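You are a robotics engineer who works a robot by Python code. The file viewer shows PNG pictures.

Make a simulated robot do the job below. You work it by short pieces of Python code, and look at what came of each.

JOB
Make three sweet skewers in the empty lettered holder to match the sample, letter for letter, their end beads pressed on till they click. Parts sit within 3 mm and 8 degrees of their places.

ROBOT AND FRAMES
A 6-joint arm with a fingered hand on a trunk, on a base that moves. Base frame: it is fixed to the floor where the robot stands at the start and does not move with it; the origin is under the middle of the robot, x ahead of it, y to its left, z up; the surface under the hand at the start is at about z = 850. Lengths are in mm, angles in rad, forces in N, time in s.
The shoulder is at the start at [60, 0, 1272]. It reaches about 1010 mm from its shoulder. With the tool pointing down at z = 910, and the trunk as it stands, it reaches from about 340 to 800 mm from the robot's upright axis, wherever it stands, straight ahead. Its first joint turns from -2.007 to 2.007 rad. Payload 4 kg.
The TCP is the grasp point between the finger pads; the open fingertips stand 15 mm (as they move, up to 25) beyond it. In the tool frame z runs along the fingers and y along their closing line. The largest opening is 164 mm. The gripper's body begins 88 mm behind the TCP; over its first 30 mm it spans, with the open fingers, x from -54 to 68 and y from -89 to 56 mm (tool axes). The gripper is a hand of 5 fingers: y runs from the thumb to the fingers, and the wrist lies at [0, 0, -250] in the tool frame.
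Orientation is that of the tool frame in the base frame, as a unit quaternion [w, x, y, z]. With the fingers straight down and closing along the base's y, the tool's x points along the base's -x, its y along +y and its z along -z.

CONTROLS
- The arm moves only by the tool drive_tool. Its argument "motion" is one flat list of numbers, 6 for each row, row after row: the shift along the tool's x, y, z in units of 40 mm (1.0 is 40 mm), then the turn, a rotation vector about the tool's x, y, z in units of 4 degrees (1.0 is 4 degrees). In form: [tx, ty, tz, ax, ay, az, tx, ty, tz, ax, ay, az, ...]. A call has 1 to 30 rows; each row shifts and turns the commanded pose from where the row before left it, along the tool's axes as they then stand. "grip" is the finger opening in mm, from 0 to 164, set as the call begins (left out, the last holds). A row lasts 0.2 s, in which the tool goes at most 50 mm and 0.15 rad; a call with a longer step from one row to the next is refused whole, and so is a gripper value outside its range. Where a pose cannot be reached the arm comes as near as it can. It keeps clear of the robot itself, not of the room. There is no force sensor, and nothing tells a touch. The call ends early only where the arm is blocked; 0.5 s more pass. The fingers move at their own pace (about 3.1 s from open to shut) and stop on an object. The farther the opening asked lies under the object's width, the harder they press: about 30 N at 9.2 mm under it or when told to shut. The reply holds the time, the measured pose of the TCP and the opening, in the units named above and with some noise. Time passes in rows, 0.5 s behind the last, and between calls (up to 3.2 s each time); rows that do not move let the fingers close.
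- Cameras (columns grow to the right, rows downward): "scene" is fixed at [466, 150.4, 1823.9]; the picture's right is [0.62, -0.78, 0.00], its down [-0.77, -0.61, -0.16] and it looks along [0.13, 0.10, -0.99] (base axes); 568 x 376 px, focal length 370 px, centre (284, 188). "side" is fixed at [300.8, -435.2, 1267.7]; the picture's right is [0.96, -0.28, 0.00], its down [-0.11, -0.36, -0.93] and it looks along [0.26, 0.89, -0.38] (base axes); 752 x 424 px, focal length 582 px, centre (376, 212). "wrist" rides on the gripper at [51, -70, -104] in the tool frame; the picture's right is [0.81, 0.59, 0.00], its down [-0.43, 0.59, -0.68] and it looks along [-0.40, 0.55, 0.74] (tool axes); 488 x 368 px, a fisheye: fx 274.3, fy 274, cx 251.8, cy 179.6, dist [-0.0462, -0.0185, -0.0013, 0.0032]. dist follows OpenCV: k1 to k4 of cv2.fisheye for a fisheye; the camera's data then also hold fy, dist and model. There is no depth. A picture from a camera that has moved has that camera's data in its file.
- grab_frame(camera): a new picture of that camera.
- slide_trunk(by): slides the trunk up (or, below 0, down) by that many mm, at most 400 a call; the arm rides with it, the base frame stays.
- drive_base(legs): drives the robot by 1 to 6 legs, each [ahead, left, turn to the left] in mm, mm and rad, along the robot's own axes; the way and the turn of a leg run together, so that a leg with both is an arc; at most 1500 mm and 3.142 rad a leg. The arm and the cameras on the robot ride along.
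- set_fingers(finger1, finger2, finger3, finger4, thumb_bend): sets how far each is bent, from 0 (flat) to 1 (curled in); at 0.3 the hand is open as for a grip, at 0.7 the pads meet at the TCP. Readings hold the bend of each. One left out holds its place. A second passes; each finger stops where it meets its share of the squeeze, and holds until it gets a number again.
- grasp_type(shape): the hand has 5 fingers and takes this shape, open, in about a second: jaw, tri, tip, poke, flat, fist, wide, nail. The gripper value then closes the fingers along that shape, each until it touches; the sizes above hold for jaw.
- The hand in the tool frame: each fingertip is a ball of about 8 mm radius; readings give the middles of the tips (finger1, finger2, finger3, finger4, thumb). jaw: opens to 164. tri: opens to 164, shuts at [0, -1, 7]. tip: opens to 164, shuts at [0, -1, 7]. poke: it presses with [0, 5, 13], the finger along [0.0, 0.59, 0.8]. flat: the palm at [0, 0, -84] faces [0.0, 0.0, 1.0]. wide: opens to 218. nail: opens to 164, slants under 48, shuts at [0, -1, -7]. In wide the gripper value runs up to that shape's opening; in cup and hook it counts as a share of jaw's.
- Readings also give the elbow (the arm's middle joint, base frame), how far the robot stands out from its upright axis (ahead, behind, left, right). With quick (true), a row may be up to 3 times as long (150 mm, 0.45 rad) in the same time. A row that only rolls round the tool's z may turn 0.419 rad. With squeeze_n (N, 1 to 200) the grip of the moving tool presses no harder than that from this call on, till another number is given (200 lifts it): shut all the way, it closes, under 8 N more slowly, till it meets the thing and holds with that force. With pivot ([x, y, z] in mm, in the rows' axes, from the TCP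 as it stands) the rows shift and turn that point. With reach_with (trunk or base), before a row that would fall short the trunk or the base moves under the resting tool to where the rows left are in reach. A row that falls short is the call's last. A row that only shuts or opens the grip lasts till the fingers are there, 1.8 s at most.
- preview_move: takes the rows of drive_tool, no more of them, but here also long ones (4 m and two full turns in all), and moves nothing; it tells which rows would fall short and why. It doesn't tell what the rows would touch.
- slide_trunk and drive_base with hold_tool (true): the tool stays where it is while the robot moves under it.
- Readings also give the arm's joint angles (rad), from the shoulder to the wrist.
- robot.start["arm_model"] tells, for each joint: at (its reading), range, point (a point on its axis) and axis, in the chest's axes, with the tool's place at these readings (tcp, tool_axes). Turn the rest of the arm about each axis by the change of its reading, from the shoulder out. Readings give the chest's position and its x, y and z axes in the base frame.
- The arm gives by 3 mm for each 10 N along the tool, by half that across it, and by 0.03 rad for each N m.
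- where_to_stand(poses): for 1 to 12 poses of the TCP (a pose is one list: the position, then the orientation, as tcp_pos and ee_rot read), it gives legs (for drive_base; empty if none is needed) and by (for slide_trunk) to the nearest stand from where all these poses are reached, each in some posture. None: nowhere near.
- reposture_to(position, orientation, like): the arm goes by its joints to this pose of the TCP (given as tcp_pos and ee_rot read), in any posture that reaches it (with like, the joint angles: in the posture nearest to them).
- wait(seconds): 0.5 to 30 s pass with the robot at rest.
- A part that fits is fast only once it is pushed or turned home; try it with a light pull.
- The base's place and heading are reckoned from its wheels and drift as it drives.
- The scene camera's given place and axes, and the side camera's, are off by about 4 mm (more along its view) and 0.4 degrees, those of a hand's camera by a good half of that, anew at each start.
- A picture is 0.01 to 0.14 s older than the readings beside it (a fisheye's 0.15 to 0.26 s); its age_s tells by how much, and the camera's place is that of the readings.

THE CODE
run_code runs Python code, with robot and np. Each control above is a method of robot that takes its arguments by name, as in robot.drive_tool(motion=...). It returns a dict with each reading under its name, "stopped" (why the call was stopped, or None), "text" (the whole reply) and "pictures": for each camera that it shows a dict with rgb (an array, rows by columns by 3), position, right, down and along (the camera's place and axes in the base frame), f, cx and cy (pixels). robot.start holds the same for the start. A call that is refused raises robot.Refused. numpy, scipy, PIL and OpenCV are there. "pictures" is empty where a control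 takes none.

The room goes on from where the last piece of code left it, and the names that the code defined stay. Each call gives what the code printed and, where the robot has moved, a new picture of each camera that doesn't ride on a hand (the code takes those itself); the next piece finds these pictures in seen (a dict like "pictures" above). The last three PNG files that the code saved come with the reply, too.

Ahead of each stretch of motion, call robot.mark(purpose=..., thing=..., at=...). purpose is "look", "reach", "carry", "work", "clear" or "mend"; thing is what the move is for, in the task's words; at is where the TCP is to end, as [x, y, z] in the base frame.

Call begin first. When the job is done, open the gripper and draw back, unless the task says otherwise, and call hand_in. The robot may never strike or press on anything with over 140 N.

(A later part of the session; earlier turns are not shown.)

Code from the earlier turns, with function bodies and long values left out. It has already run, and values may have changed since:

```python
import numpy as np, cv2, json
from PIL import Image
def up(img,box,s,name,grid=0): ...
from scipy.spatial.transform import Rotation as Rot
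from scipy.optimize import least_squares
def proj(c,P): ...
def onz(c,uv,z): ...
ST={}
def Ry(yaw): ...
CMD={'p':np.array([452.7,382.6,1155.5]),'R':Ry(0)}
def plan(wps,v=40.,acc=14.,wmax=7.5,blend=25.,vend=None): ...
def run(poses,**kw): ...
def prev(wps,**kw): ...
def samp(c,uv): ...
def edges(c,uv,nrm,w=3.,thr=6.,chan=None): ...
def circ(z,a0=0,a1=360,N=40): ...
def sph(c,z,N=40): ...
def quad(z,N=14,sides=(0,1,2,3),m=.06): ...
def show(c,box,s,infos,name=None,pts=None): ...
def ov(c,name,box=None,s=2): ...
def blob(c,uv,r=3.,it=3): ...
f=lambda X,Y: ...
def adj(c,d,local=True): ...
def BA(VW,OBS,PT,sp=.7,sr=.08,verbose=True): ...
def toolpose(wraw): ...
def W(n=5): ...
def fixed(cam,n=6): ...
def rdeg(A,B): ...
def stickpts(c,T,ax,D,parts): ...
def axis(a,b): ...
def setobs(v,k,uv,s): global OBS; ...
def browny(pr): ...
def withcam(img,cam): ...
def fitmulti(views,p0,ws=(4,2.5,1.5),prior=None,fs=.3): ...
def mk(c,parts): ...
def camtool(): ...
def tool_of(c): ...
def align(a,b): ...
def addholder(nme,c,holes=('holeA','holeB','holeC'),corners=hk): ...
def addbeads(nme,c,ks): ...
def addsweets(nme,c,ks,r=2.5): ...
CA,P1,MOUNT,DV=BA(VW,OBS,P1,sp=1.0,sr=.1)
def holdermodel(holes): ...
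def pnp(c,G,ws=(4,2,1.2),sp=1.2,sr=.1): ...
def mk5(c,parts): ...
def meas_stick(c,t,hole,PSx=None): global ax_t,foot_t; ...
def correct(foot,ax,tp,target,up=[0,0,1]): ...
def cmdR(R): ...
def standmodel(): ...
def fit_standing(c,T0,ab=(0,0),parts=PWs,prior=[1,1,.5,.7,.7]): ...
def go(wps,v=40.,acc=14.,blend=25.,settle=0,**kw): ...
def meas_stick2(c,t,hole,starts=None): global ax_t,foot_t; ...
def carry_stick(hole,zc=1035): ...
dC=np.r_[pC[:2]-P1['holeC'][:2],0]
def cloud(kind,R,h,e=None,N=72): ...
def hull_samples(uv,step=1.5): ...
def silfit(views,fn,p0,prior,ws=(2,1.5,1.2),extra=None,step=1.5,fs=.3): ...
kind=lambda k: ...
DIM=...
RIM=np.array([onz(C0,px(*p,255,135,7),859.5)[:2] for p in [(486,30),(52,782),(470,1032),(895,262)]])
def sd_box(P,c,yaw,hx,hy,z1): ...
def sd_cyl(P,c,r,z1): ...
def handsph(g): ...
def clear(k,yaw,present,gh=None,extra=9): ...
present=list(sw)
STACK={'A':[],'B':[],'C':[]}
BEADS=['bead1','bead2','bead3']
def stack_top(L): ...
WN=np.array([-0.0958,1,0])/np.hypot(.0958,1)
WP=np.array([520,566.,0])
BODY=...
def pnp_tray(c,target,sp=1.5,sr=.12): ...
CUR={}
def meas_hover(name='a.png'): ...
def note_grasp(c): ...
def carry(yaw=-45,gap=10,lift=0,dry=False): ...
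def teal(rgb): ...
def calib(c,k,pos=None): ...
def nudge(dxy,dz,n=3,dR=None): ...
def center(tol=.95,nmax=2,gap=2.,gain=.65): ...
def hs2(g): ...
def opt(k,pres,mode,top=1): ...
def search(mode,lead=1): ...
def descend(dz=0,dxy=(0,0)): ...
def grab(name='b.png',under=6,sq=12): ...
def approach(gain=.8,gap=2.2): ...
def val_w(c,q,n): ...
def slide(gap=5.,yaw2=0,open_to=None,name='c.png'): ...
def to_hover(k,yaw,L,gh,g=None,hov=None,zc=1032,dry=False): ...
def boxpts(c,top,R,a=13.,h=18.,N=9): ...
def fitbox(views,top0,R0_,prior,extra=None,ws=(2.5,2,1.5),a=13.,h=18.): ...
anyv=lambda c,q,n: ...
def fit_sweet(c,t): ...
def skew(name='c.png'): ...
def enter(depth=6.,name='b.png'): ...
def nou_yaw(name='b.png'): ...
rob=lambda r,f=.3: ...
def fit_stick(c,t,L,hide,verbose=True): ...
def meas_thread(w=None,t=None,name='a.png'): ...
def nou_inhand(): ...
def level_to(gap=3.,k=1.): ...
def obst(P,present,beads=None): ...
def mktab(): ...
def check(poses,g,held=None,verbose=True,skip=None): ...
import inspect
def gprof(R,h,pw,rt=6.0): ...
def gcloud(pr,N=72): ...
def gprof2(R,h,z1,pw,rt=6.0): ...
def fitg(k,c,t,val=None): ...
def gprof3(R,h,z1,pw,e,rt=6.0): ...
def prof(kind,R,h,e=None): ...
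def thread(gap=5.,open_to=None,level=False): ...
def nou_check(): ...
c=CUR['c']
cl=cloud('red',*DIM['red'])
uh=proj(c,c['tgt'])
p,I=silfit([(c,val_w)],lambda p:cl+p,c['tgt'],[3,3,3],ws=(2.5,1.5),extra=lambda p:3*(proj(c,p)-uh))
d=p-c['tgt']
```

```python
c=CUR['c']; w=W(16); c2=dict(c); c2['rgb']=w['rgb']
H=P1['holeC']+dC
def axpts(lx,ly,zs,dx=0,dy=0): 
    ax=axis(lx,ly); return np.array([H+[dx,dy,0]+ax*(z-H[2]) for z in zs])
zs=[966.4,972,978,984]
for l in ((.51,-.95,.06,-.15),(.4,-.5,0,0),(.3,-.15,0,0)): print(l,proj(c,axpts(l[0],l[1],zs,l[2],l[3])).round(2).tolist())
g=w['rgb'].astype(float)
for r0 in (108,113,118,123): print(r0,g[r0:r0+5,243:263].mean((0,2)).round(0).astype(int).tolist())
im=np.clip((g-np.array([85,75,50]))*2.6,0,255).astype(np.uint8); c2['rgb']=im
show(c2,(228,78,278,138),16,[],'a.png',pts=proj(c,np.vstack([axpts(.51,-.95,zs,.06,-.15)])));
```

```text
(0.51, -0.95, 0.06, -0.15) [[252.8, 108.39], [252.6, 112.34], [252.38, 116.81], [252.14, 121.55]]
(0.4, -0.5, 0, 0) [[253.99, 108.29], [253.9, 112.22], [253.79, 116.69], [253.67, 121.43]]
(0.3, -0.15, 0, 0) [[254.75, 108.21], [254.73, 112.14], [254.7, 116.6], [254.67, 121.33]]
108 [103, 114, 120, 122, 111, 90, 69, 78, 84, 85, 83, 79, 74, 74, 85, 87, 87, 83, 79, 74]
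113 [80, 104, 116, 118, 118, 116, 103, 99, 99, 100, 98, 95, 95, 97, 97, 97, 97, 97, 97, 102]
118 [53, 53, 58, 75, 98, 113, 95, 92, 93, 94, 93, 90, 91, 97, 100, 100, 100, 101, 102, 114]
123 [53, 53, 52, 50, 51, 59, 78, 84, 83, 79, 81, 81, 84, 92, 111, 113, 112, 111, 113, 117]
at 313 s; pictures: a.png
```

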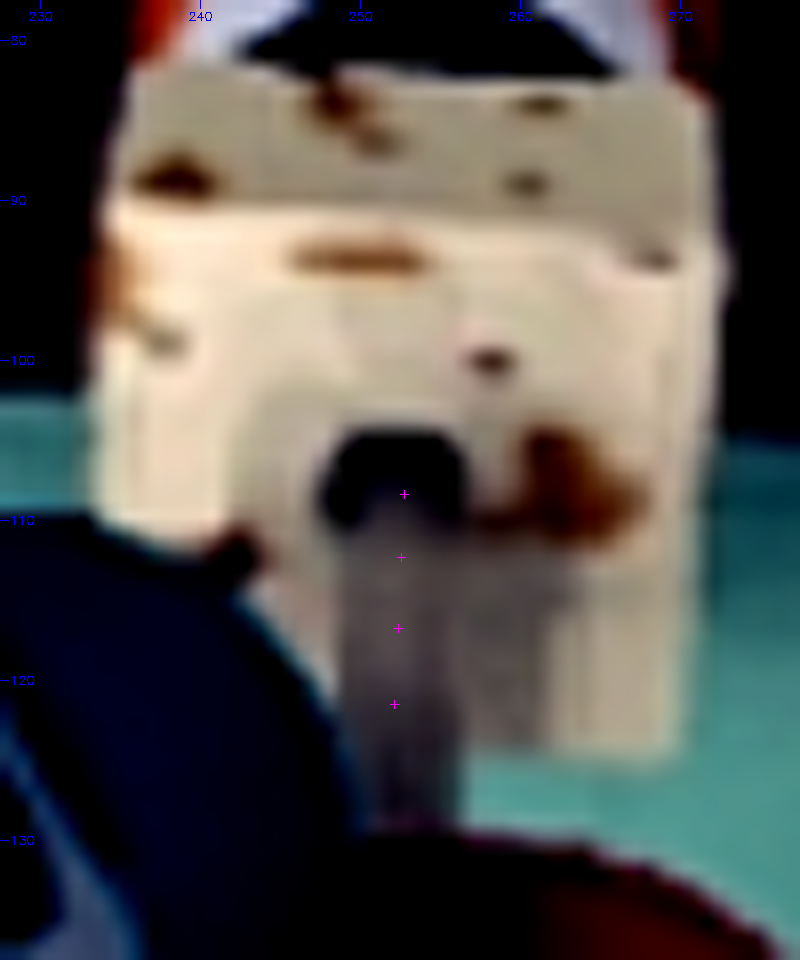

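```python
src=inspect.getsource(fit_stick).replace("pm=np.array([0,0,0,-.15]); sg=np.array([.3,.3,.7,.7])","pm,sg=PM.get(L,(np.array([0,0,0,-.15]),np.array([.3,.3,.7,.7])))")
PM={'C':(np.array([.06,-.15,.51,-.97]),np.array([.1,.1,.2,.12]))}
exec(src)
ok=thread(open_to=36); print(ok,STACK,present); print({k:ST[k] for k in ST if k not in('text','pictures')})
```

```text
rows 4 t 313.5 tcp [478.5, 290.4, 1016.7] err [0.451 1.461 3.288] rot err [-0.255 -0.073  0.328] gap 27.5 stopped None
pnp [-0.13 -1.01 -0.92  0.02 -0.01  0.01] inl 60 / 60 med 0.06
sweet d [ 0.1   0.03 -0.14] drot [-0.2  0.1 -0. ] tilt [-1.   0.8] hole r 2.78 [(58, 60), (25, 29)]
stick [ 0.06 -0.18  0.51 -1.03] [(32, 32), (10, 32)] tip [ 478.72  290.   1000.58]
bottom-tip [-0.13  1.26  2.76] E [-2.   1.8  3.4]
rows 3 t 314.2 tcp [477.3, 288.0, 1016.2] err [-0.837 -0.12   3.243] rot err [-0.255 -0.073  0.328] gap 26.8 stopped None
pnp [-0.04 -0.28 -0.83  0.02  0.01 -0.02] inl 62 / 62 med 0.08
sweet d [-0.12 -0.29 -0.2 ] drot [ 0.5 -0.5 -0. ] tilt [-1.5  0.3] hole r 2.88 [(58, 60), (20, 30)]
stick [ 0.06 -0.17  0.52 -1.  ] [(32, 32), (8, 32)] tip [ 478.74  290.06 1000.58]
bottom-tip [0.42 0.05 2.63] E [-1.6  1.5  3.9]
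rows 6 t 315.5 tcp [479.1, 290.0, 1007.1] err [1.088 1.894 2.77 ] rot err [-0.255 -0.073  0.328] gap 26.8 stopped None
pnp [-1.18 -0.13  0.76  0.   -0.02 -0.03] inl 57 / 59 med 0.1
sweet d [-0.15 -0.28  0.03] drot [ 0.6 -0.4  0. ] tilt [-1.8 -0.3] hole r 2.89 [(55, 58), (21, 30)]
stick [ 0.04 -0.15  0.4  -0.96] [(32, 32)] tip [ 478.49  290.17 1000.58]
bottom-tip [ 0.84  0.77 -6.84] E [-1.3  2.4  3. ]
lost -0.84 slip -0.03
turn 0
clear {'stickB': 17}
rows 4 t 316.6 tcp [478.6, 291.4, 985.7] err [1.763 2.569 3.86 ] rot err [-0.318  0.045  0.223] gap 26.8 stopped None
rows 2 t 318.3 tcp [478.6, 291.4, 985.9] err [1.763 2.569 4.06 ] rot err [-0.212  0.001  0.223] gap 35.9 stopped None
True {'A': ['pink2', 'green2', 'nou3', 'or1', 'red1'], 'B': ['nou2', 'black1', 'white1', 'green1', 'pink1'], 'C': ['or2', 'white2', 'black2', 'nou1', 'red2']} ['yellow', 'purple', 'blue']
{'stopped': None, 'time': 318.3, 'tcp_pos': [478.6, 291.4, 985.9], 'ee_rot': [-0.005, 0.383, 0.924, -0.007], 'finger_gap': 35.9, 'shape': 'tri', 'bend': [0.1, 0.61, 0.61, 0.0, 0.61], 'fingertips': [[106.9, -34.5, -5.3], [15.1, 21.2, 5.8], [-15.8, 21.2, 5.6], [-111.6, -37.1, -9.6], [0.5, -25.2, 6.7]], 'joint angles': [-0.44, 0.457, 0.0, 2.18, -0.003, 0.52, -0.342], 'elbow': [271.8, 194.3, 1569.2], "joints allow a turn about the tool's z of": [3.316, -2.618], 'trunk travel left (down, up)': [-800.0, 190.0], 'robot x, y, heading': [39.8, 115.0, 0.003], 'stands out': [508.0, 343.0, 308.0, 308.0], 'chest position': [40.4, 114.9, 1273.1], 'chest axes': [[1.0, 0.0018, -0.0012], [-0.0018, 1.0, -0.0016], [0.0012, 0.0016, 1.0]]}
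at 318 s; pictures: scene, side, a.png, b.png, c.png
```

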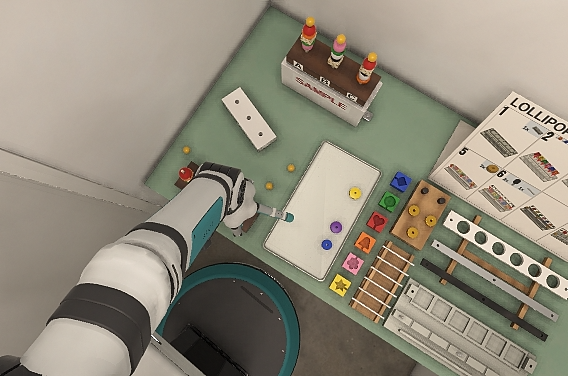

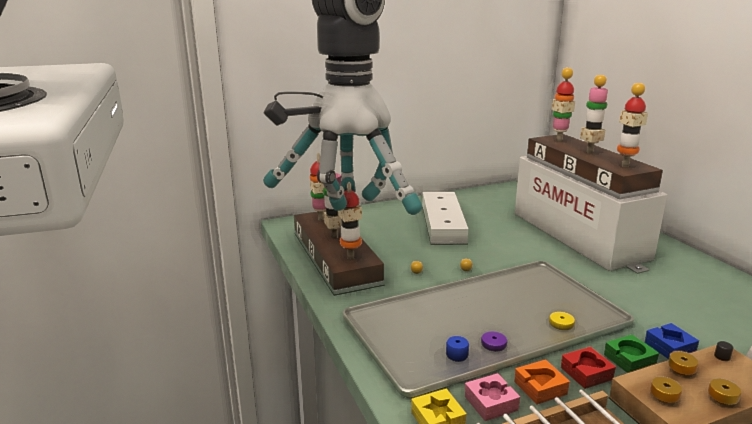

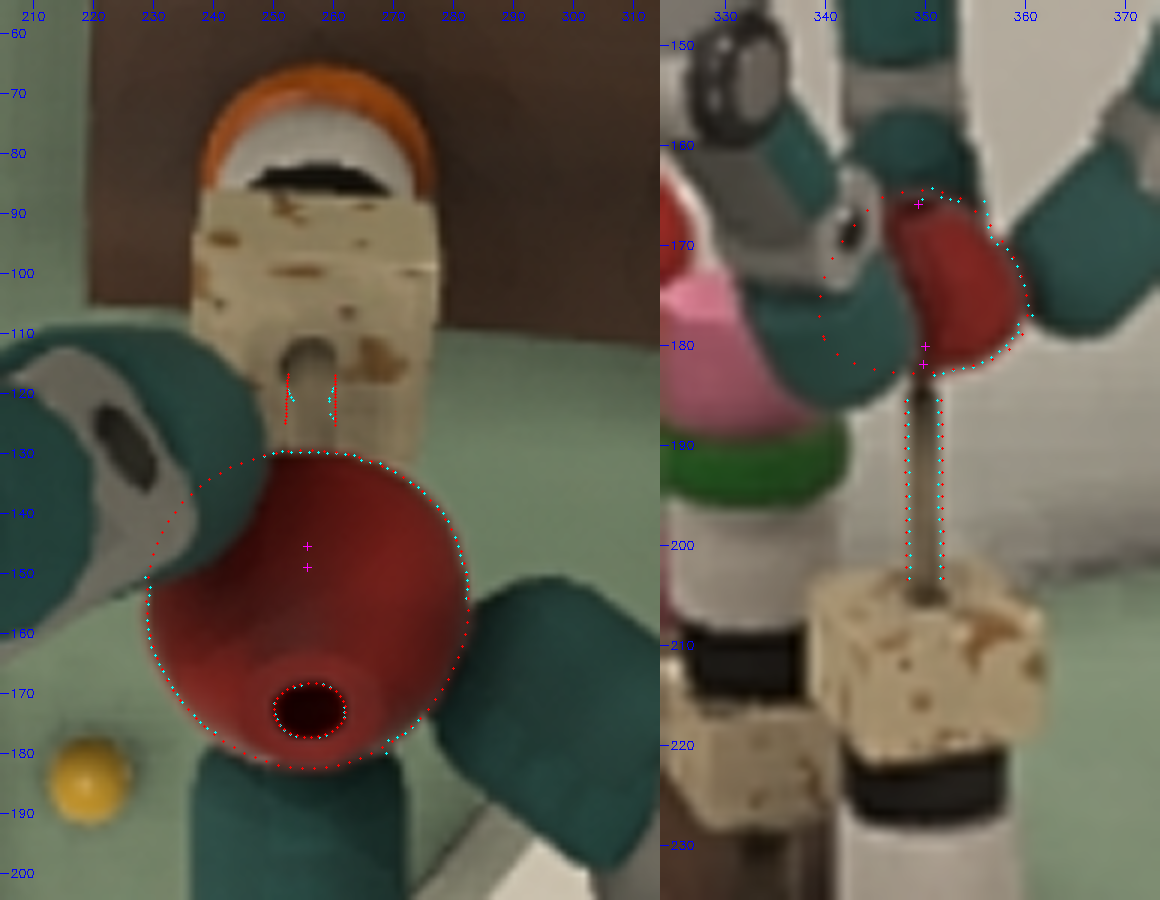

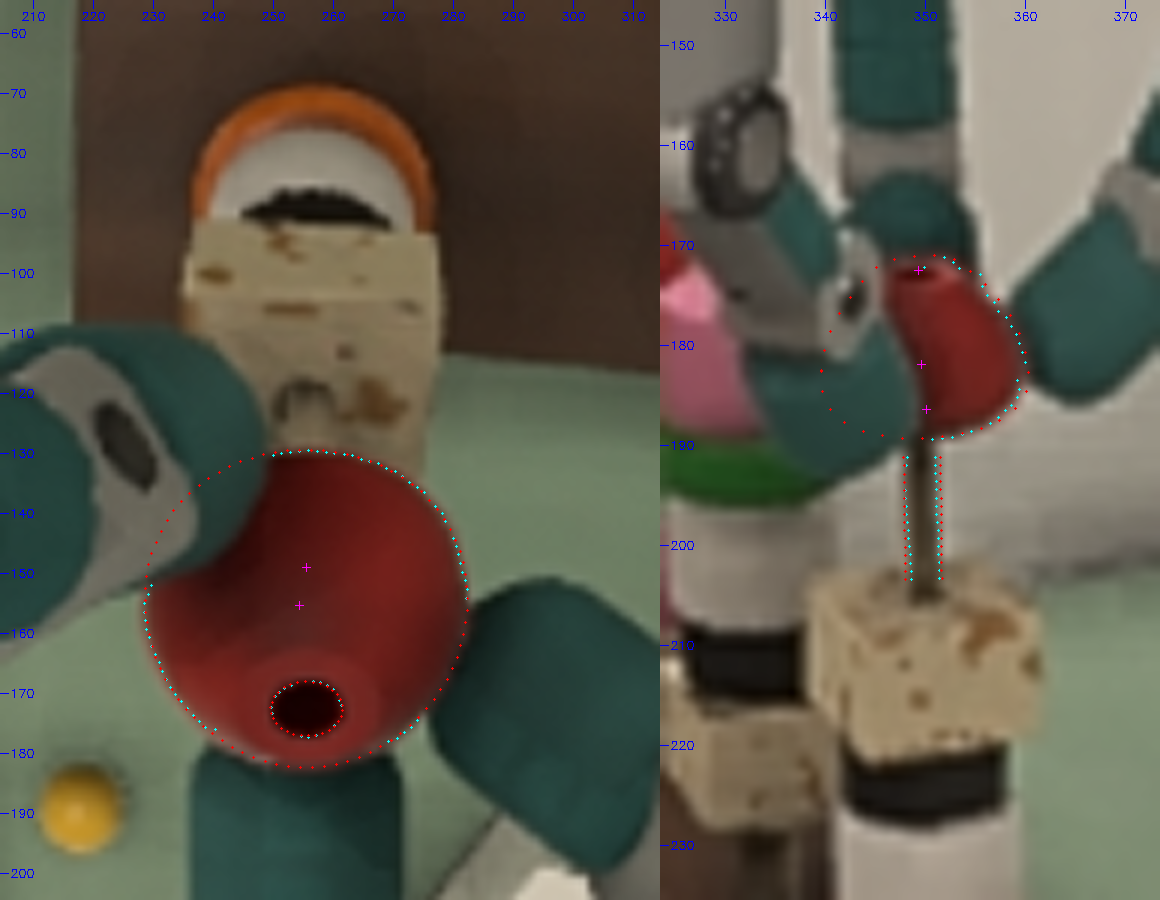

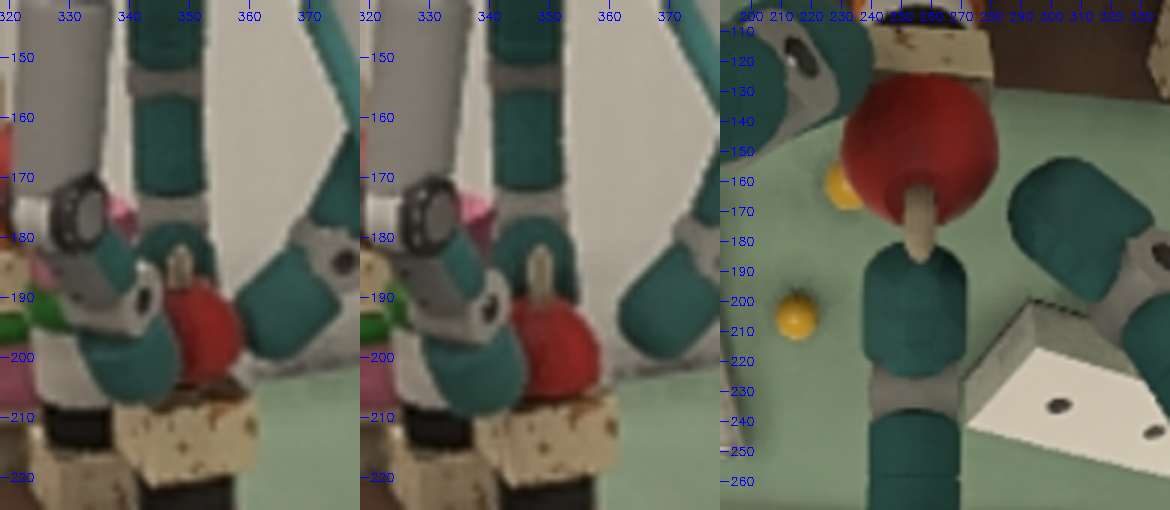

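```python
w=W(10); c=pnp(w,holdermodel([])); cC=c; t=fixed('side',10); s=fixed('scene',10)
for k in BEADS: print(k,P1[k].round(2),proj(c,P1[k]).round(1),proj(t,P1[k]).round(1),proj(s,P1[k]).round(1))
xs=np.linspace(420,760,18); wl=np.stack([xs,566+(xs-520)*.096,851.4+0*xs],1)
show(c,(0,0,488,368),2.5,[],'a.png',pts=proj(c,wl));
show(s,(120,80,320,230),6,[],'b.png',pts=proj(s,wl));
```

```text
pnp [ 0.26 -0.59  0.33  0.01  0.01 -0.01] inl 49 / 50 med 0.09
bead1 [575.57 284.84 859.79] [233.3 161.2] [416.2 266.1] [268.9 185.7]
bead2 [649.26 270.44 859.39] [215.4 205.5] [465.9 263.8] [290.5 167.6]
bead3 [514.96 519.83 859.89] [431.7 150.6] [339.9 212.7] [186.  149.3]
at 318 s; pictures: a.png, b.png
```

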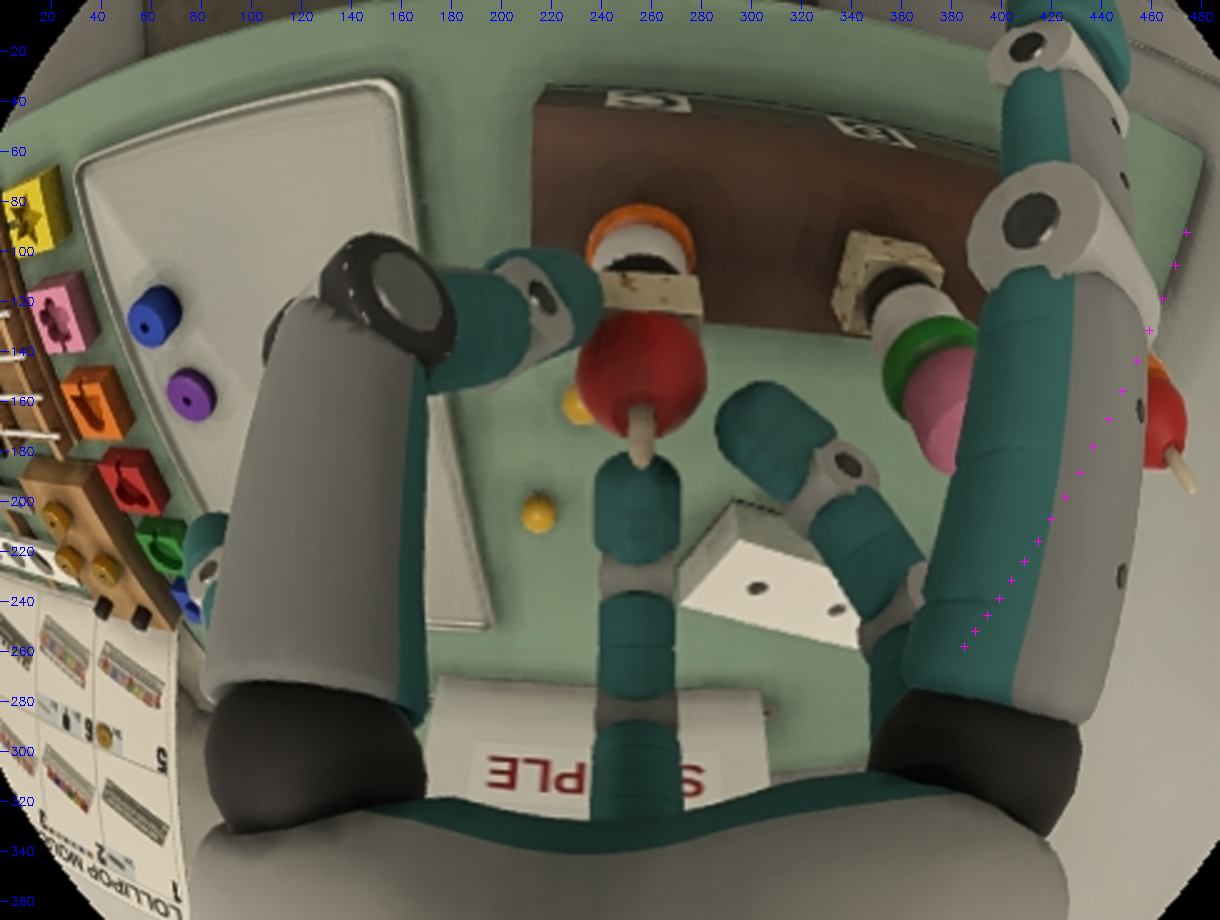

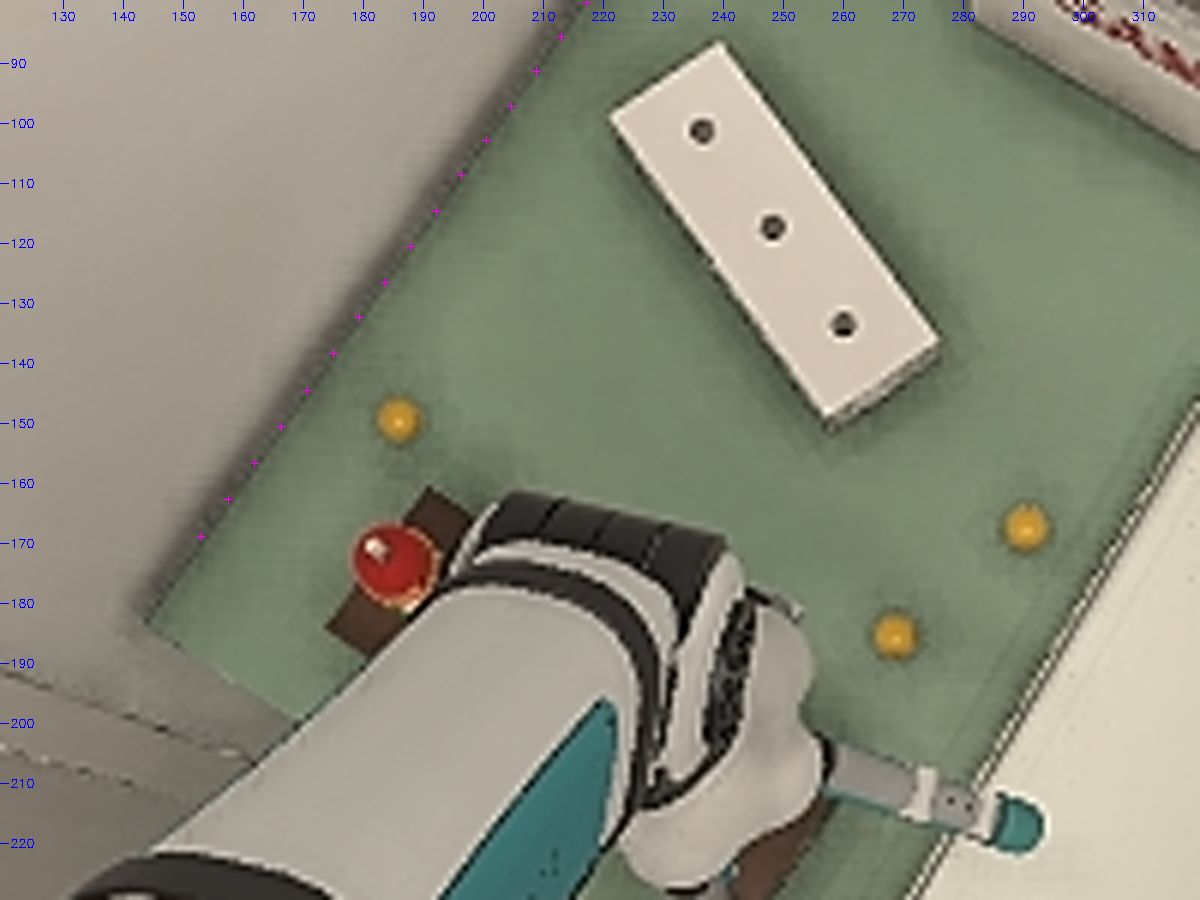

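```python
TB=851.4
def bead_clear(k,yaw,beads,g=26,gh=8.8,R=None):
    S,O=handsph(g); R=R or Ry(yaw); X=np.vstack([S,O,BODY]); P=R.apply(X[:,:3]-[0,0,7])+np.r_[P1[k][:2],TB+gh]
    o=obst(P,present,[b for b in beads if b!=k])
    for L in 'ABC': h=P1['hole'+L]; o['sk'+L]=np.minimum(sd_cyl(P,h,18,987),sd_cyl(P,h,10,1010))
    o['wall']=-(P-WP)@WN
    return {j:float((v-X[:,3]).min()) for j,v in o.items()}
for k,bs in (('bead1',BEADS),('bead2',['bead2','bead3']),('bead2',BEADS),('bead1',['bead1','bead3'])):
    print(k,bs)
    print([ (y,)+(lambda d:(min(d,key=d.get),round(min(d.values()))))(bead_clear(k,y,bs)) for y in range(-130,71,10)])
```

```text
bead1 ['bead1', 'bead2', 'bead3']
[(-130, 'stand', 7), (-120, 'rim0', -1), (-110, 'rim0', -6), (-100, 'rim0', 1), (-90, 'skB', 2), (-80, 'skC', -2), (-70, 'skC', -18), (-60, 'stickC', -32), (-50, 'holder', -30), (-40, 'holder', -32), (-30, 'holder', -33), (-20, 'holder', -33), (-10, 'holder', -24), (0, 'holder', -9), (10, 'bead2', -2), (20, 'rim0', 3), (30, 'rim0', -5), (40, 'rim0', -3), (50, 'stand', -3), (60, 'stand', -13), (70, 'stand', -16)]
bead2 ['bead2', 'bead3']
[(-130, 'stand', -15), (-120, 'stand', -22), (-110, 'stand', -19), (-100, 'stand', -14), (-90, 'stand', 2), (-80, 'rim0', 13), (-70, 'rim0', 17), (-60, 'rim0', 18), (-50, 'rim0', 14), (-40, 'rim0', 11), (-30, 'rim0', 8), (-20, 'holder', 5), (-10, 'rim0', 4), (0, 'rim0', -6), (10, 'rim0', -3), (20, 'rim0', -2), (30, 'rim0', 5), (40, 'rim0', 7), (50, 'rim0', 9), (60, 'rim0', 12), (70, 'stand', 8)]
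bead2 ['bead1', 'bead2', 'bead3']
[(-130, 'stand', -15), (-120, 'stand', -22), (-110, 'stand', -19), (-100, 'stand', -14), (-90, 'stand', 2), (-80, 'rim0', 13), (-70, 'rim0', 17), (-60, 'rim0', 18), (-50, 'rim0', 14), (-40, 'bead1', 4), (-30, 'bead1', -2), (-20, 'bead1', 2), (-10, 'rim0', 4), (0, 'rim0', -6), (10, 'rim0', -3), (20, 'rim0', -2), (30, 'rim0', 5), (40, 'rim0', 7), (50, 'rim0', 9), (60, 'rim0', 12), (70, 'stand', 8)]
bead1 ['bead1', 'bead3']
[(-130, 'stand', 7), (-120, 'rim0', -1), (-110, 'rim0', -6), (-100, 'rim0', 1), (-90, 'skB', 2), (-80, 'skC', -2), (-70, 'skC', -18), (-60, 'stickC', -32), (-50, 'holder', -30), (-40, 'holder', -32), (-30, 'holder', -33), (-20, 'holder', -33), (-10, 'holder', -24), (0, 'holder', -9), (10, 'holder', 3), (20, 'rim0', 3), (30, 'rim0', -5), (40, 'rim0', -3), (50, 'stand', -3), (60, 'stand', -13), (70, 'stand', -16)]
at 318 s; pictures: none, as the robot has not moved
```

```python
RB=8.4; GCB=np.array([-1.1,2.2,0.])
def to_bead(k,yaw,L,gh=9.,hov=22,zc=1036,Rg=None,dry=False,**kw):
    Rg=Rg or Ry(yaw); ctr=np.r_[P1[k][:2],TB+gh]; tgt=ctr-Rg.apply([0,0,7]); q=tgt+[0,0,hov]-np.array([.5,-.3,1.5])
    a0=np.r_[CMD['p'][:2],zc+8]; dirv=q[:2]-a0[:2]; Rq=cmdR(Rg)
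    for f_ in (.35,.5,.65,.8,1.):
        wp=[(a0,CMD['R']),(np.r_[a0[:2]+f_*dirv,zc],Rot.from_rotvec((Rq*CMD['R'].inv()).as_rotvec()*min(1,f_+.15))*CMD['R']),(q+[0,0,32],Rq),(q,Rq)]
        ps=plan(wp,40,10,blend=[16,50,25])
        if check(ps,ST['finger_gap'],verbose=False)>7: break
    m=check(ps,ST['finger_gap']); print('f',f_,'rows',len(ps))
    if dry or m<4: return False
    CUR.clear(); CUR.update(k=k,kd='bead',yaw=yaw,L=L,tgt=tgt,Rg=Rg,gh=gh)
    robot.mark(purpose='reach',thing='end bead for '+L,at=tgt.round(1).tolist())
    run(ps+[ps[-1]]*2,**kw); return True
if to_bead('bead2',-60,'C'):
    w=W(8); CUR['w']=w
    pts=np.vstack([np.c_[RIM[:,:2],859.6+np.zeros(4)],[P1[k] for k in ['wc1','wc2','wc3','wc4','yellow','purple','blue']+BEADS]])
    show(w,(0,0,488,368),2.5,[],'a.png',pts=proj(w,pts)); show(w,(215,85,295,165),12,[],'b.png',pts=proj(w,P1['bead2'][None]))
```

```text
clear {'stickB': 15, 'stickC': 25}
f 0.5 rows 12
rows 14 t 321.3 tcp [650.5, 270.6, 888.6] err [ 1.74  -0.142  0.7  ] rot err [-0.357  0.308  0.347] gap 36.0 stopped None
at 321 s; pictures: scene, side, a.png, b.png
```

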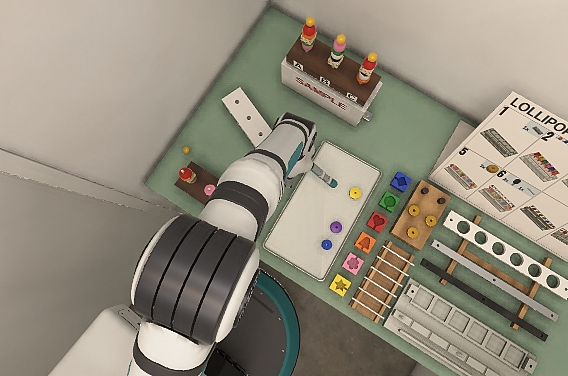

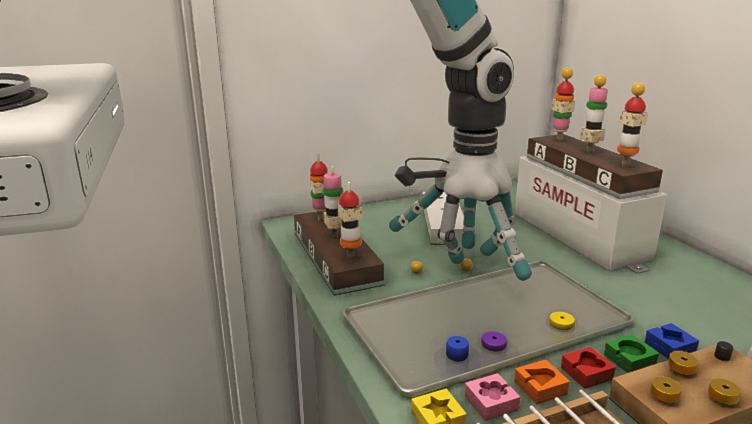

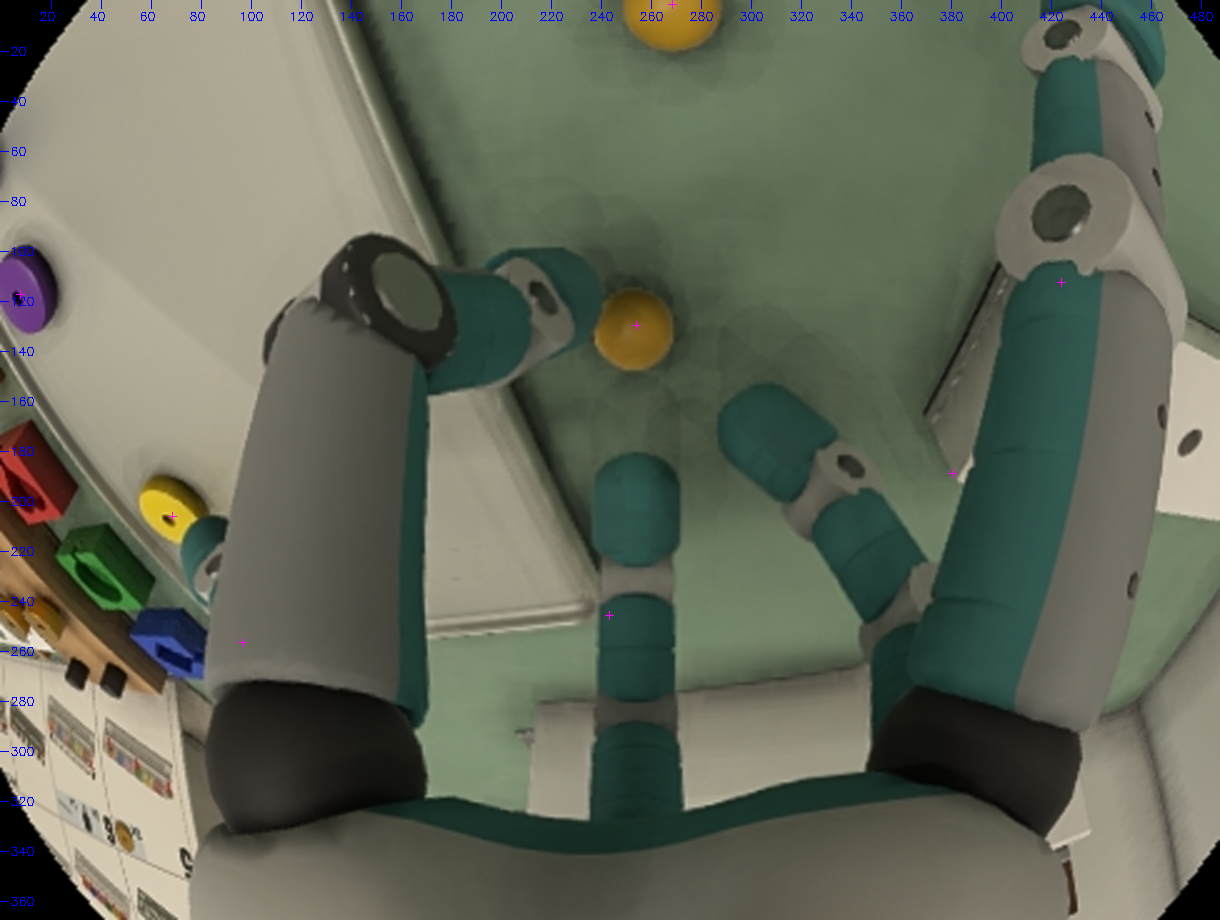

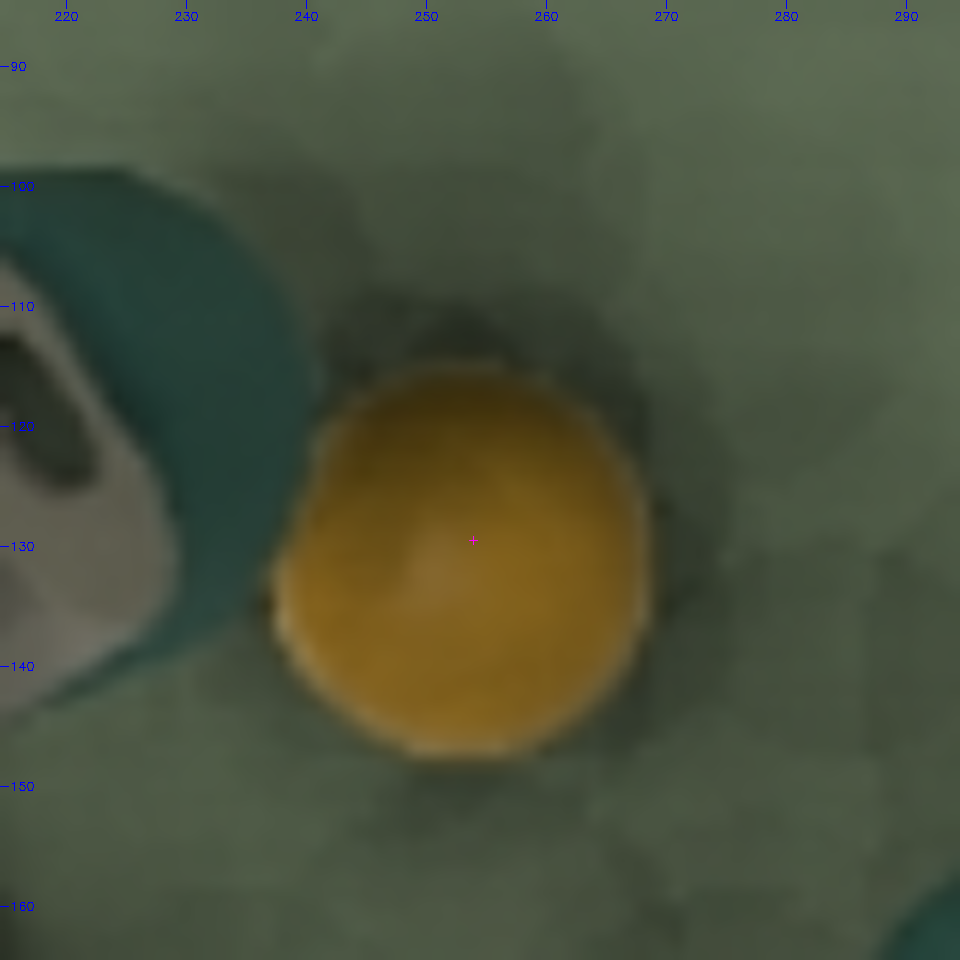

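```python
w=W(16); t=fixed('side',16)
def circfit(c,u0,r0,chan=None,val=None,ell=False,thr=3):
    p=np.r_[u0,r0,0.]; A=np.radians(np.arange(0,360,6)); n=np.stack([np.cos(A),np.sin(A)],1)
    for w_ in (4,2.5,1.5):
        uv=p[:2]+(p[2]+p[3]*np.cos(2*A))[:,None]*n; q,ok=edges(c,uv,n,w_ if r0>9 else min(w_,2),thr,chan)
        if val: ok&=val(c,q,n)
        f=lambda x:np.r_[(np.linalg.norm(q-x[:2],axis=1)-x[2]-x[3]*np.cos(2*A))[ok],(.01 if ell else 100)*x[3]]
        p=least_squares(f,p,loss='soft_l1',f_scale=.25).x
    r=f(p)[:-1]; return p,dict(q=q[ok],uv=p[:2]+(p[2]+p[3]*np.cos(2*A))[:,None]*n,n=int((abs(r)<.4).sum()),N=int(ok.sum()),r=r,A=A[ok])
vt=lambda c,q,n:~teal(samp(c,q+2.5*n))&~teal(samp(c,q+4*n))
CH={'grad':None,'R':lambda pr:-pr[...,0],'R-B':lambda pr:-(pr[...,0]-pr[...,2]),'R-G':lambda pr:-(pr[...,0]-pr[...,1])}
for nm,ch in CH.items():
    for ell in (False,True):
        p,I=circfit(w,np.array([253.,131]),16,ch,vt,ell); print(nm,ell,p.round(2),I['n'],I['N'])
p,I=circfit(w,np.array([253.,131]),16,CH['R'],vt,True)
print(np.linalg.norm(P1['bead2']-w['position']))
u1=proj(t,P1['bead1']); p1,I1=circfit(t,u1,6.5,CH['R'],None,True); print(p1,np.linalg.norm(P1['bead1']-t['position']))
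Image.fromarray(np.hstack([show(w,(228,106,278,156),12,[I],None),show(t,(404,254,428,278),25,[I1],None)])).save('a.png')
up(t['rgb'],(552,62,656,112),12,'b.png',10);
```

```text
grad False [253.   131.59  16.05  -0.  ] 42 49
grad True [253.   131.59  16.05  -0.  ] 42 49
R False [252.82 131.06  16.44  -0.  ] 43 49
R True [252.91 131.06  16.38  -0.29] 48 49
R-B False [252.8  131.44  15.73  -0.  ] 49 49
R-B True [252.88 131.47  15.69  -0.2 ] 49 49
R-G False [252.86 131.42  15.92  -0.  ] 49 49
R-G True [252.93 131.45  15.88  -0.16] 49 49
159.7375224377978
[415.882 264.974   4.961   0.054] 870.0072387237922
at 321 s; pictures: a.png, b.png
```

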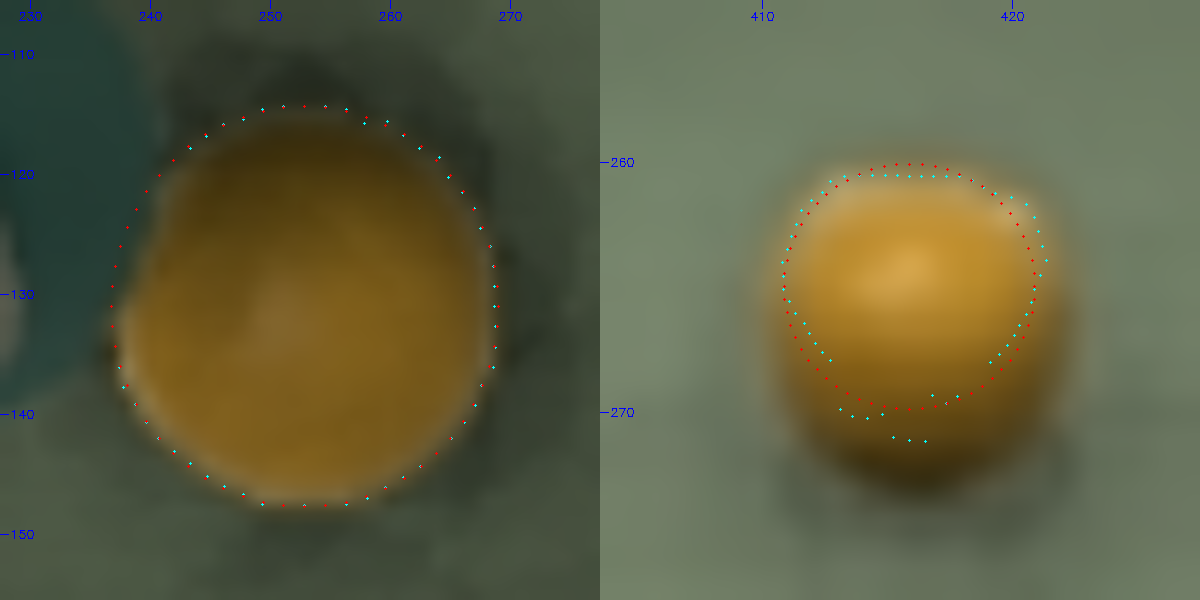

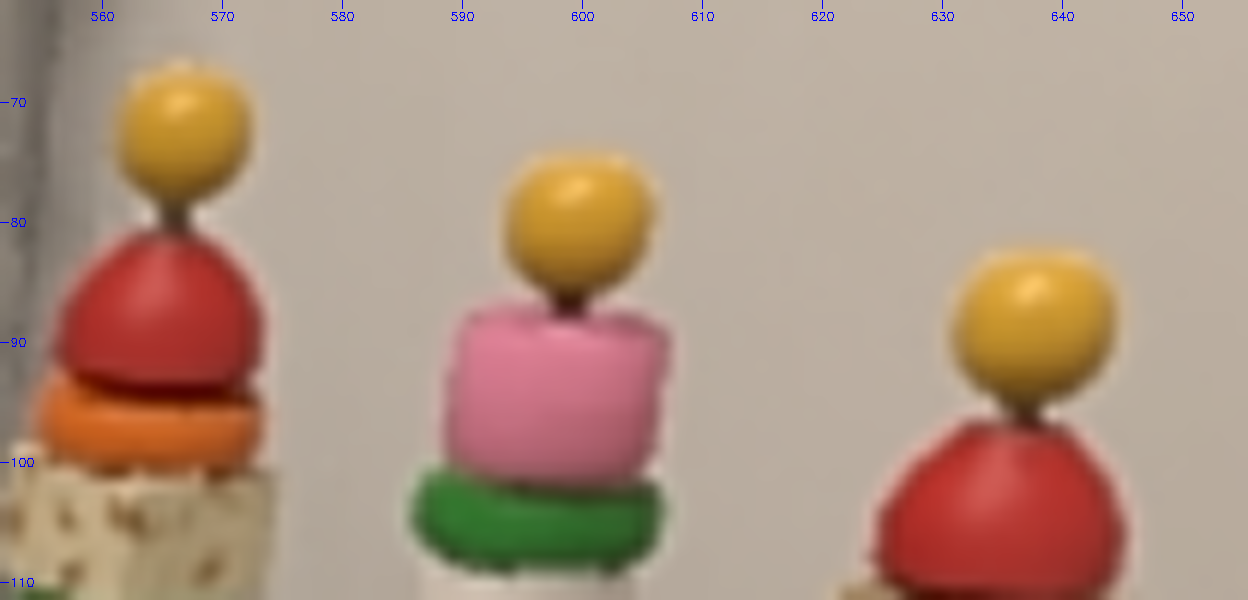

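```python
s=fixed('scene',16)
vin=lambda c,q,n:vt(c,q,n)&(q[:,1]>3)
for k in BEADS:
    try:
        ps_,_=circfit(s,proj(s,P1[k]),3.6,CH['R-B'],thr=2); pt_,It=circfit(t,proj(t,P1[k]),6.2,CH['R-G'],thr=2)
        print(k,'scene',(ps_[:2]-proj(s,P1[k])).round(2),ps_[2].round(2),onz(s,ps_[:2],860.2).round(2),'side',(pt_[:2]-proj(t,P1[k])).round(2),pt_[2].round(2),It['n'],onz(t,pt_[:2],860.2).round(2))
    except Exception as e: print(k,e)
pb,I=circfit(w,np.array([253.,131]),16,CH['R-G'],vt)
pb1,I1=circfit(w,np.array([268.,1]),19.5,CH['R-G'],vin); print(pb1,I1['n'])
uy=blob(w,blob(w,np.array([67.,207]),3,2),3.); upu=blob(w,blob(w,np.array([7.,118]),3.5,2),3.5); print(uy,upu)
def pnp_pts(c,obs,sp=1.5,sr=.12):
    P=np.array([o[0] for o in obs]); U=np.array([o[1] for o in obs]); S=np.array([o[2] for o in obs])[:,None]
    res=lambda x:np.r_[((proj(adj(c,x),P)-U)/S).ravel(),x/np.array([sp]*3+[sr]*3)]
    d=least_squares(res,np.zeros(6),loss='soft_l1').x; cc=adj(c,d); print('pnp',d.round(2),(proj(cc,P)-U).round(1).tolist()); return cc
for obs in ([(P1['yellow'],uy,.3),(P1['purple'],upu,.4),(P1['bead2'],pb[:2],.6),(P1['bead1'],pb1[:2],.8)],[(P1['yellow'],uy,.3),(P1['purple'],upu,.4)],[(P1['bead2'],pb[:2],.6),(P1['bead1'],pb1[:2],.8)]):
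    c=pnp_pts(w,obs); tp,tR=tool_of(c); B=onz(c,pb[:2],860.2); dist=np.linalg.norm(B-c['position'])
    print(' tp',tp.round(2),'B',B.round(2),'R',(pb[2]/274.15*dist).round(2),'in tool',tR.inv().apply(B-tp).round(2),'E',(tp-CMD['p']).round(1))
```

```text
bead1 scene [0. 0.] 3.6 [575.52 284.79 860.2 ] side [0.01 0.34] 5.98 60 [574.93 283.1  860.2 ]
bead2 scene [-259.37 9125.65] 9131.67 [-3247.7  -2622.73   860.2 ] side [0.3  0.56] 6.1 56 [648.23 267.26 860.2 ]
bead3 scene [0.09 0.16] 3.09 [514.76 519.24 860.2 ] side [0.15 0.69] 6.9 1 [514.31 515.86 860.2 ]
[268.405  -0.467  20.18    0.   ] 26
[ 66.76  207.488] [  6.5   118.945]
pnp [ 0.42 -1.2   1.89  0.03  0.01 -0.  ] [[0.2, -0.0], [-0.6, -0.2], [0.3, -0.3], [-0.6, 1.3]]
 tp [649.45 271.62 886.75] B [648.92 270.3  860.2 ] R 9.11 in tool [-0.84 -1.15 26.55] E [ 0.7  0.9 -1.1]
pnp [ 1.1  -1.11  0.82  0.06  0.05 -0.01] [[0.2, -0.1], [-0.3, 0.1]]
 tp [648.82 272.44 887.56] B [648.79 271.08 860.2 ] R 9.16 in tool [-1.14 -0.74 27.36] E [ 0.1  1.7 -0.3]
pnp [ 0.39 -1.38  2.73  0.01  0.02 -0.01] [[0.3, -0.3], [-0.4, 0.5]]
 tp [649.92 271.56 886.05] B [648.95 270.28 860.2 ] R 9.06 in tool [-0.57 -1.52 25.85] E [ 1.2  0.8 -1.9]
at 321 s; pictures: none, as the robot has not moved
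```

```python
RB=9.08; ZB=860.1
def bead_t(w,u0=None,r0=None):
    """bead centre in the tool frame from its outline"""
    p,I=circfit(w,u0,r0,CH['R-G'],vt); B=onz(w,p[:2],w['position'][2]-100); d=B-w['position']; d/=np.linalg.norm(d)
    # exact angular radius
    q=I['q']; D=np.array([onz(w,x,w['position'][2]-100) for x in q])-w['position']; D/=np.linalg.norm(D,axis=1)[:,None]
    f=lambda x:274*(np.arccos(D@((d+[x[0],x[1],0])/np.linalg.norm(d+[x[0],x[1],0])))-x[2])
    x=least_squares(f,[0,0,p[2]/274],loss='soft_l1',f_scale=.2).x; d=d+[x[0],x[1],0]; d/=np.linalg.norm(d)
    tp,tR=tool_of(w); o=tR.inv().apply(w['position']-tp); dt=tR.inv().apply(d)
    return o,dt,x[2],I,p
o,dt,al,I,pb=bead_t(w,np.array([253.,131]),16); print(o,dt,al,o+dt*RB/np.sin(al),'R for z=26.3',np.sin(al)*(26.3-o[2])/dt[2])
RBw=np.sin(al)*(26.3-o[2])/dt[2]
def bead_down(bt,zt=7.8,g=26.):
    tR=CUR['tR']; Rg=CUR['Rg']; B=tR.apply(bt); dv=B-Rg.apply(GCB+[0,0,zt]); Rq=Rg*tR.inv()*CMD['R']; p0=CMD['p'].copy(); print('dv',dv.round(2))
    run([(p0+np.r_[dv[:2]*a_,dv[2]*b_],Rq) for a_,b_ in((.8,.15),(1,.5),(1,.83),(1,1),(1,1),(1,1))],**({'grip':g} if g else {}))
def bead_look(name='b.png',u0=(255.,154),r0=18):
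    w=W(10); t=fixed('side',8); o,dt,al,I,p=bead_t(w,np.array(u0),r0); bt=o+dt*RBw/np.sin(al); tp,tR=tool_of(w)
    print('bead in tool',bt.round(2),'px',p.round(2),I['n'],I['N'],'at z=7.8:',(o+dt*(7.8-o[2])/dt[2]).round(2),'from reading',tR.inv().apply(np.r_[P1[CUR['k']][:2],ZB]-tp).round(1))
    CUR.update(w=w,t=t,tR=tR,tp=tp,bt=bt,ray=(o,dt),px=p); u=proj(t,tp+tR.apply(bt)).astype(int)
    Image.fromarray(np.hstack([show(w,(205,100,315,200),6,[I],None),up(t['rgb'],(u[0]-28,u[1]-32,u[0]+28,u[1]+18),12,None,10)])).save(name); return bt
CUR['tR']=tool_of(w)[1]
bead_down(o+dt*RBw/np.sin(al)); bead_look(); print(ST['fingertips'])
```

```text
[  48.61   -69.671 -105.53 ] [-0.315  0.437  0.842] 0.058157708343773235 [-0.656 -1.437 26.076] R for z=26.3 9.095461381349772
dv [ -3.17  -1.47 -18.5 ]
rows 6 t 322.8 tcp [648.2, 268.8, 870.4] err [ 2.605 -0.472  1.001] rot err [-0.459  0.074 -0.103] gap 27.4 stopped None
bead in tool [-1.31  0.93  8.82] px [254.53 152.85  17.4   -0.  ] 49 51 at z=7.8: [-0.87  0.3   7.8 ] from reading [-2.2  2.5 11.4]
[[110.4, -35.5, -7.8], [11.6, 16.7, 7.0], [-12.4, 17.2, 6.3], [-113.9, -37.2, -10.8], [-0.2, -21.1, 6.5]]
at 323 s; pictures: scene, side, b.png
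```

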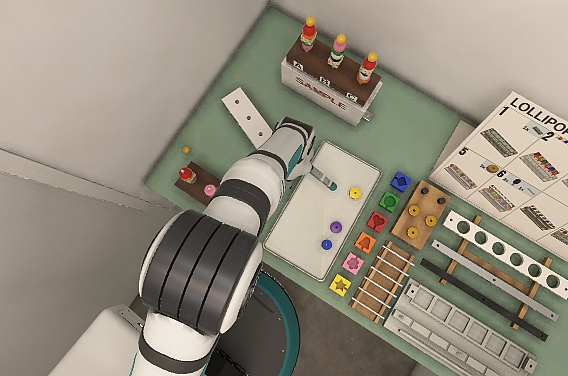

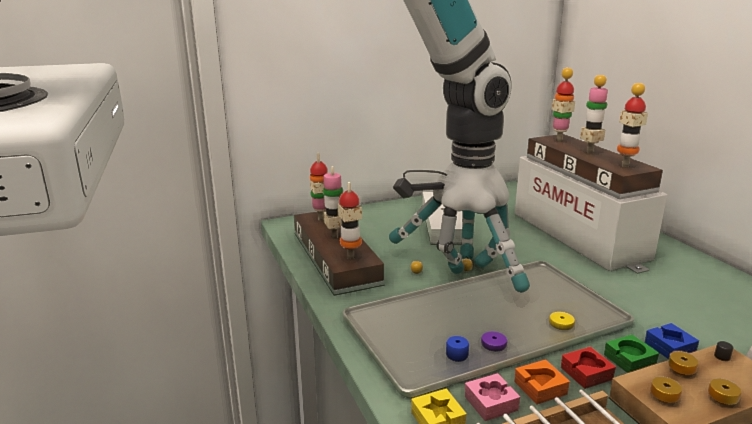

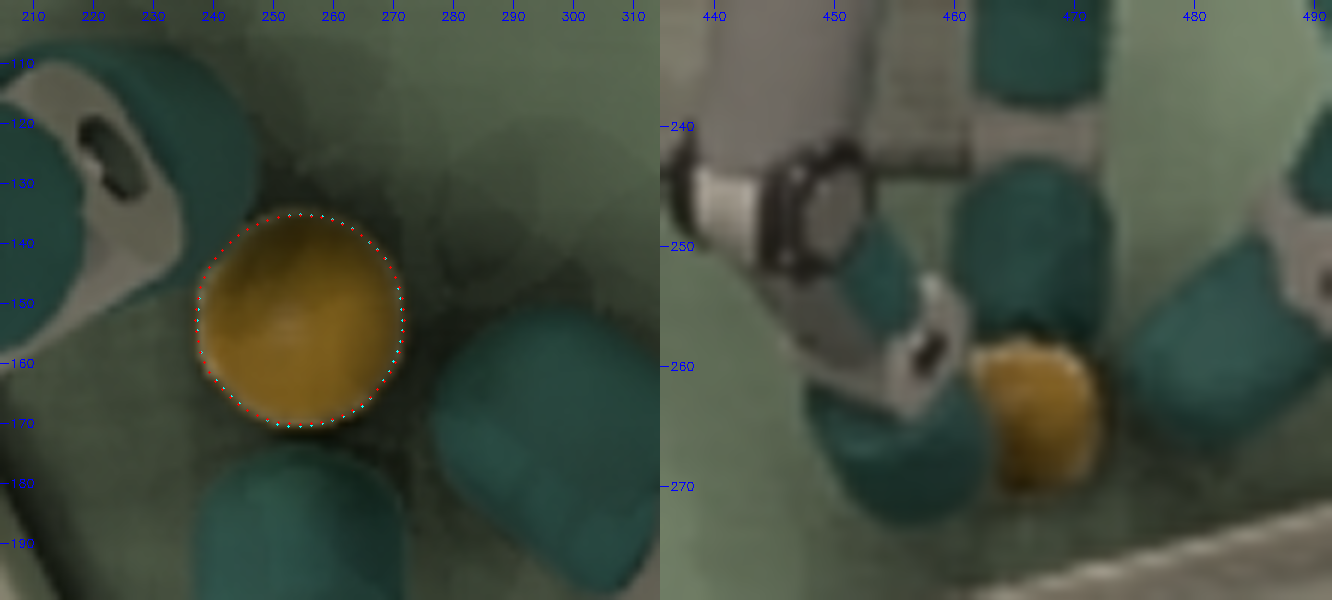

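```python
def bead_nudge(zt=7.9,gain=.9,**kw):
    dv=CUR['tR'].apply(CUR['bt']-GCB-[0,0,zt])*gain; print('dv',dv.round(2)); run([(CMD['p']+dv,CMD['R'])]*3,**kw); return bead_look()
bead_nudge(grip=22.5); print(ST['fingertips'])
```

```text
dv [-0.9  -0.73 -0.82]
rows 3 t 323.9 tcp [646.6, 269.6, 871.0] err [1.904 1.063 2.423] rot err [-0.459  0.074 -0.103] gap 21.7 stopped None
bead in tool [-2.17  2.6   9.43] px [255.04 154.93  17.21  -0.  ] 28 32 at z=7.8: [-1.45  1.58  7.8 ] from reading [-2.3  3.9 11.3]
[[109.2, -35.4, -8.4], [10.4, 13.8, 6.5], [-9.8, 14.1, 6.4], [-112.7, -37.2, -9.7], [0.3, -18.1, 5.6]]
at 324 s; pictures: scene, side, b.png
```

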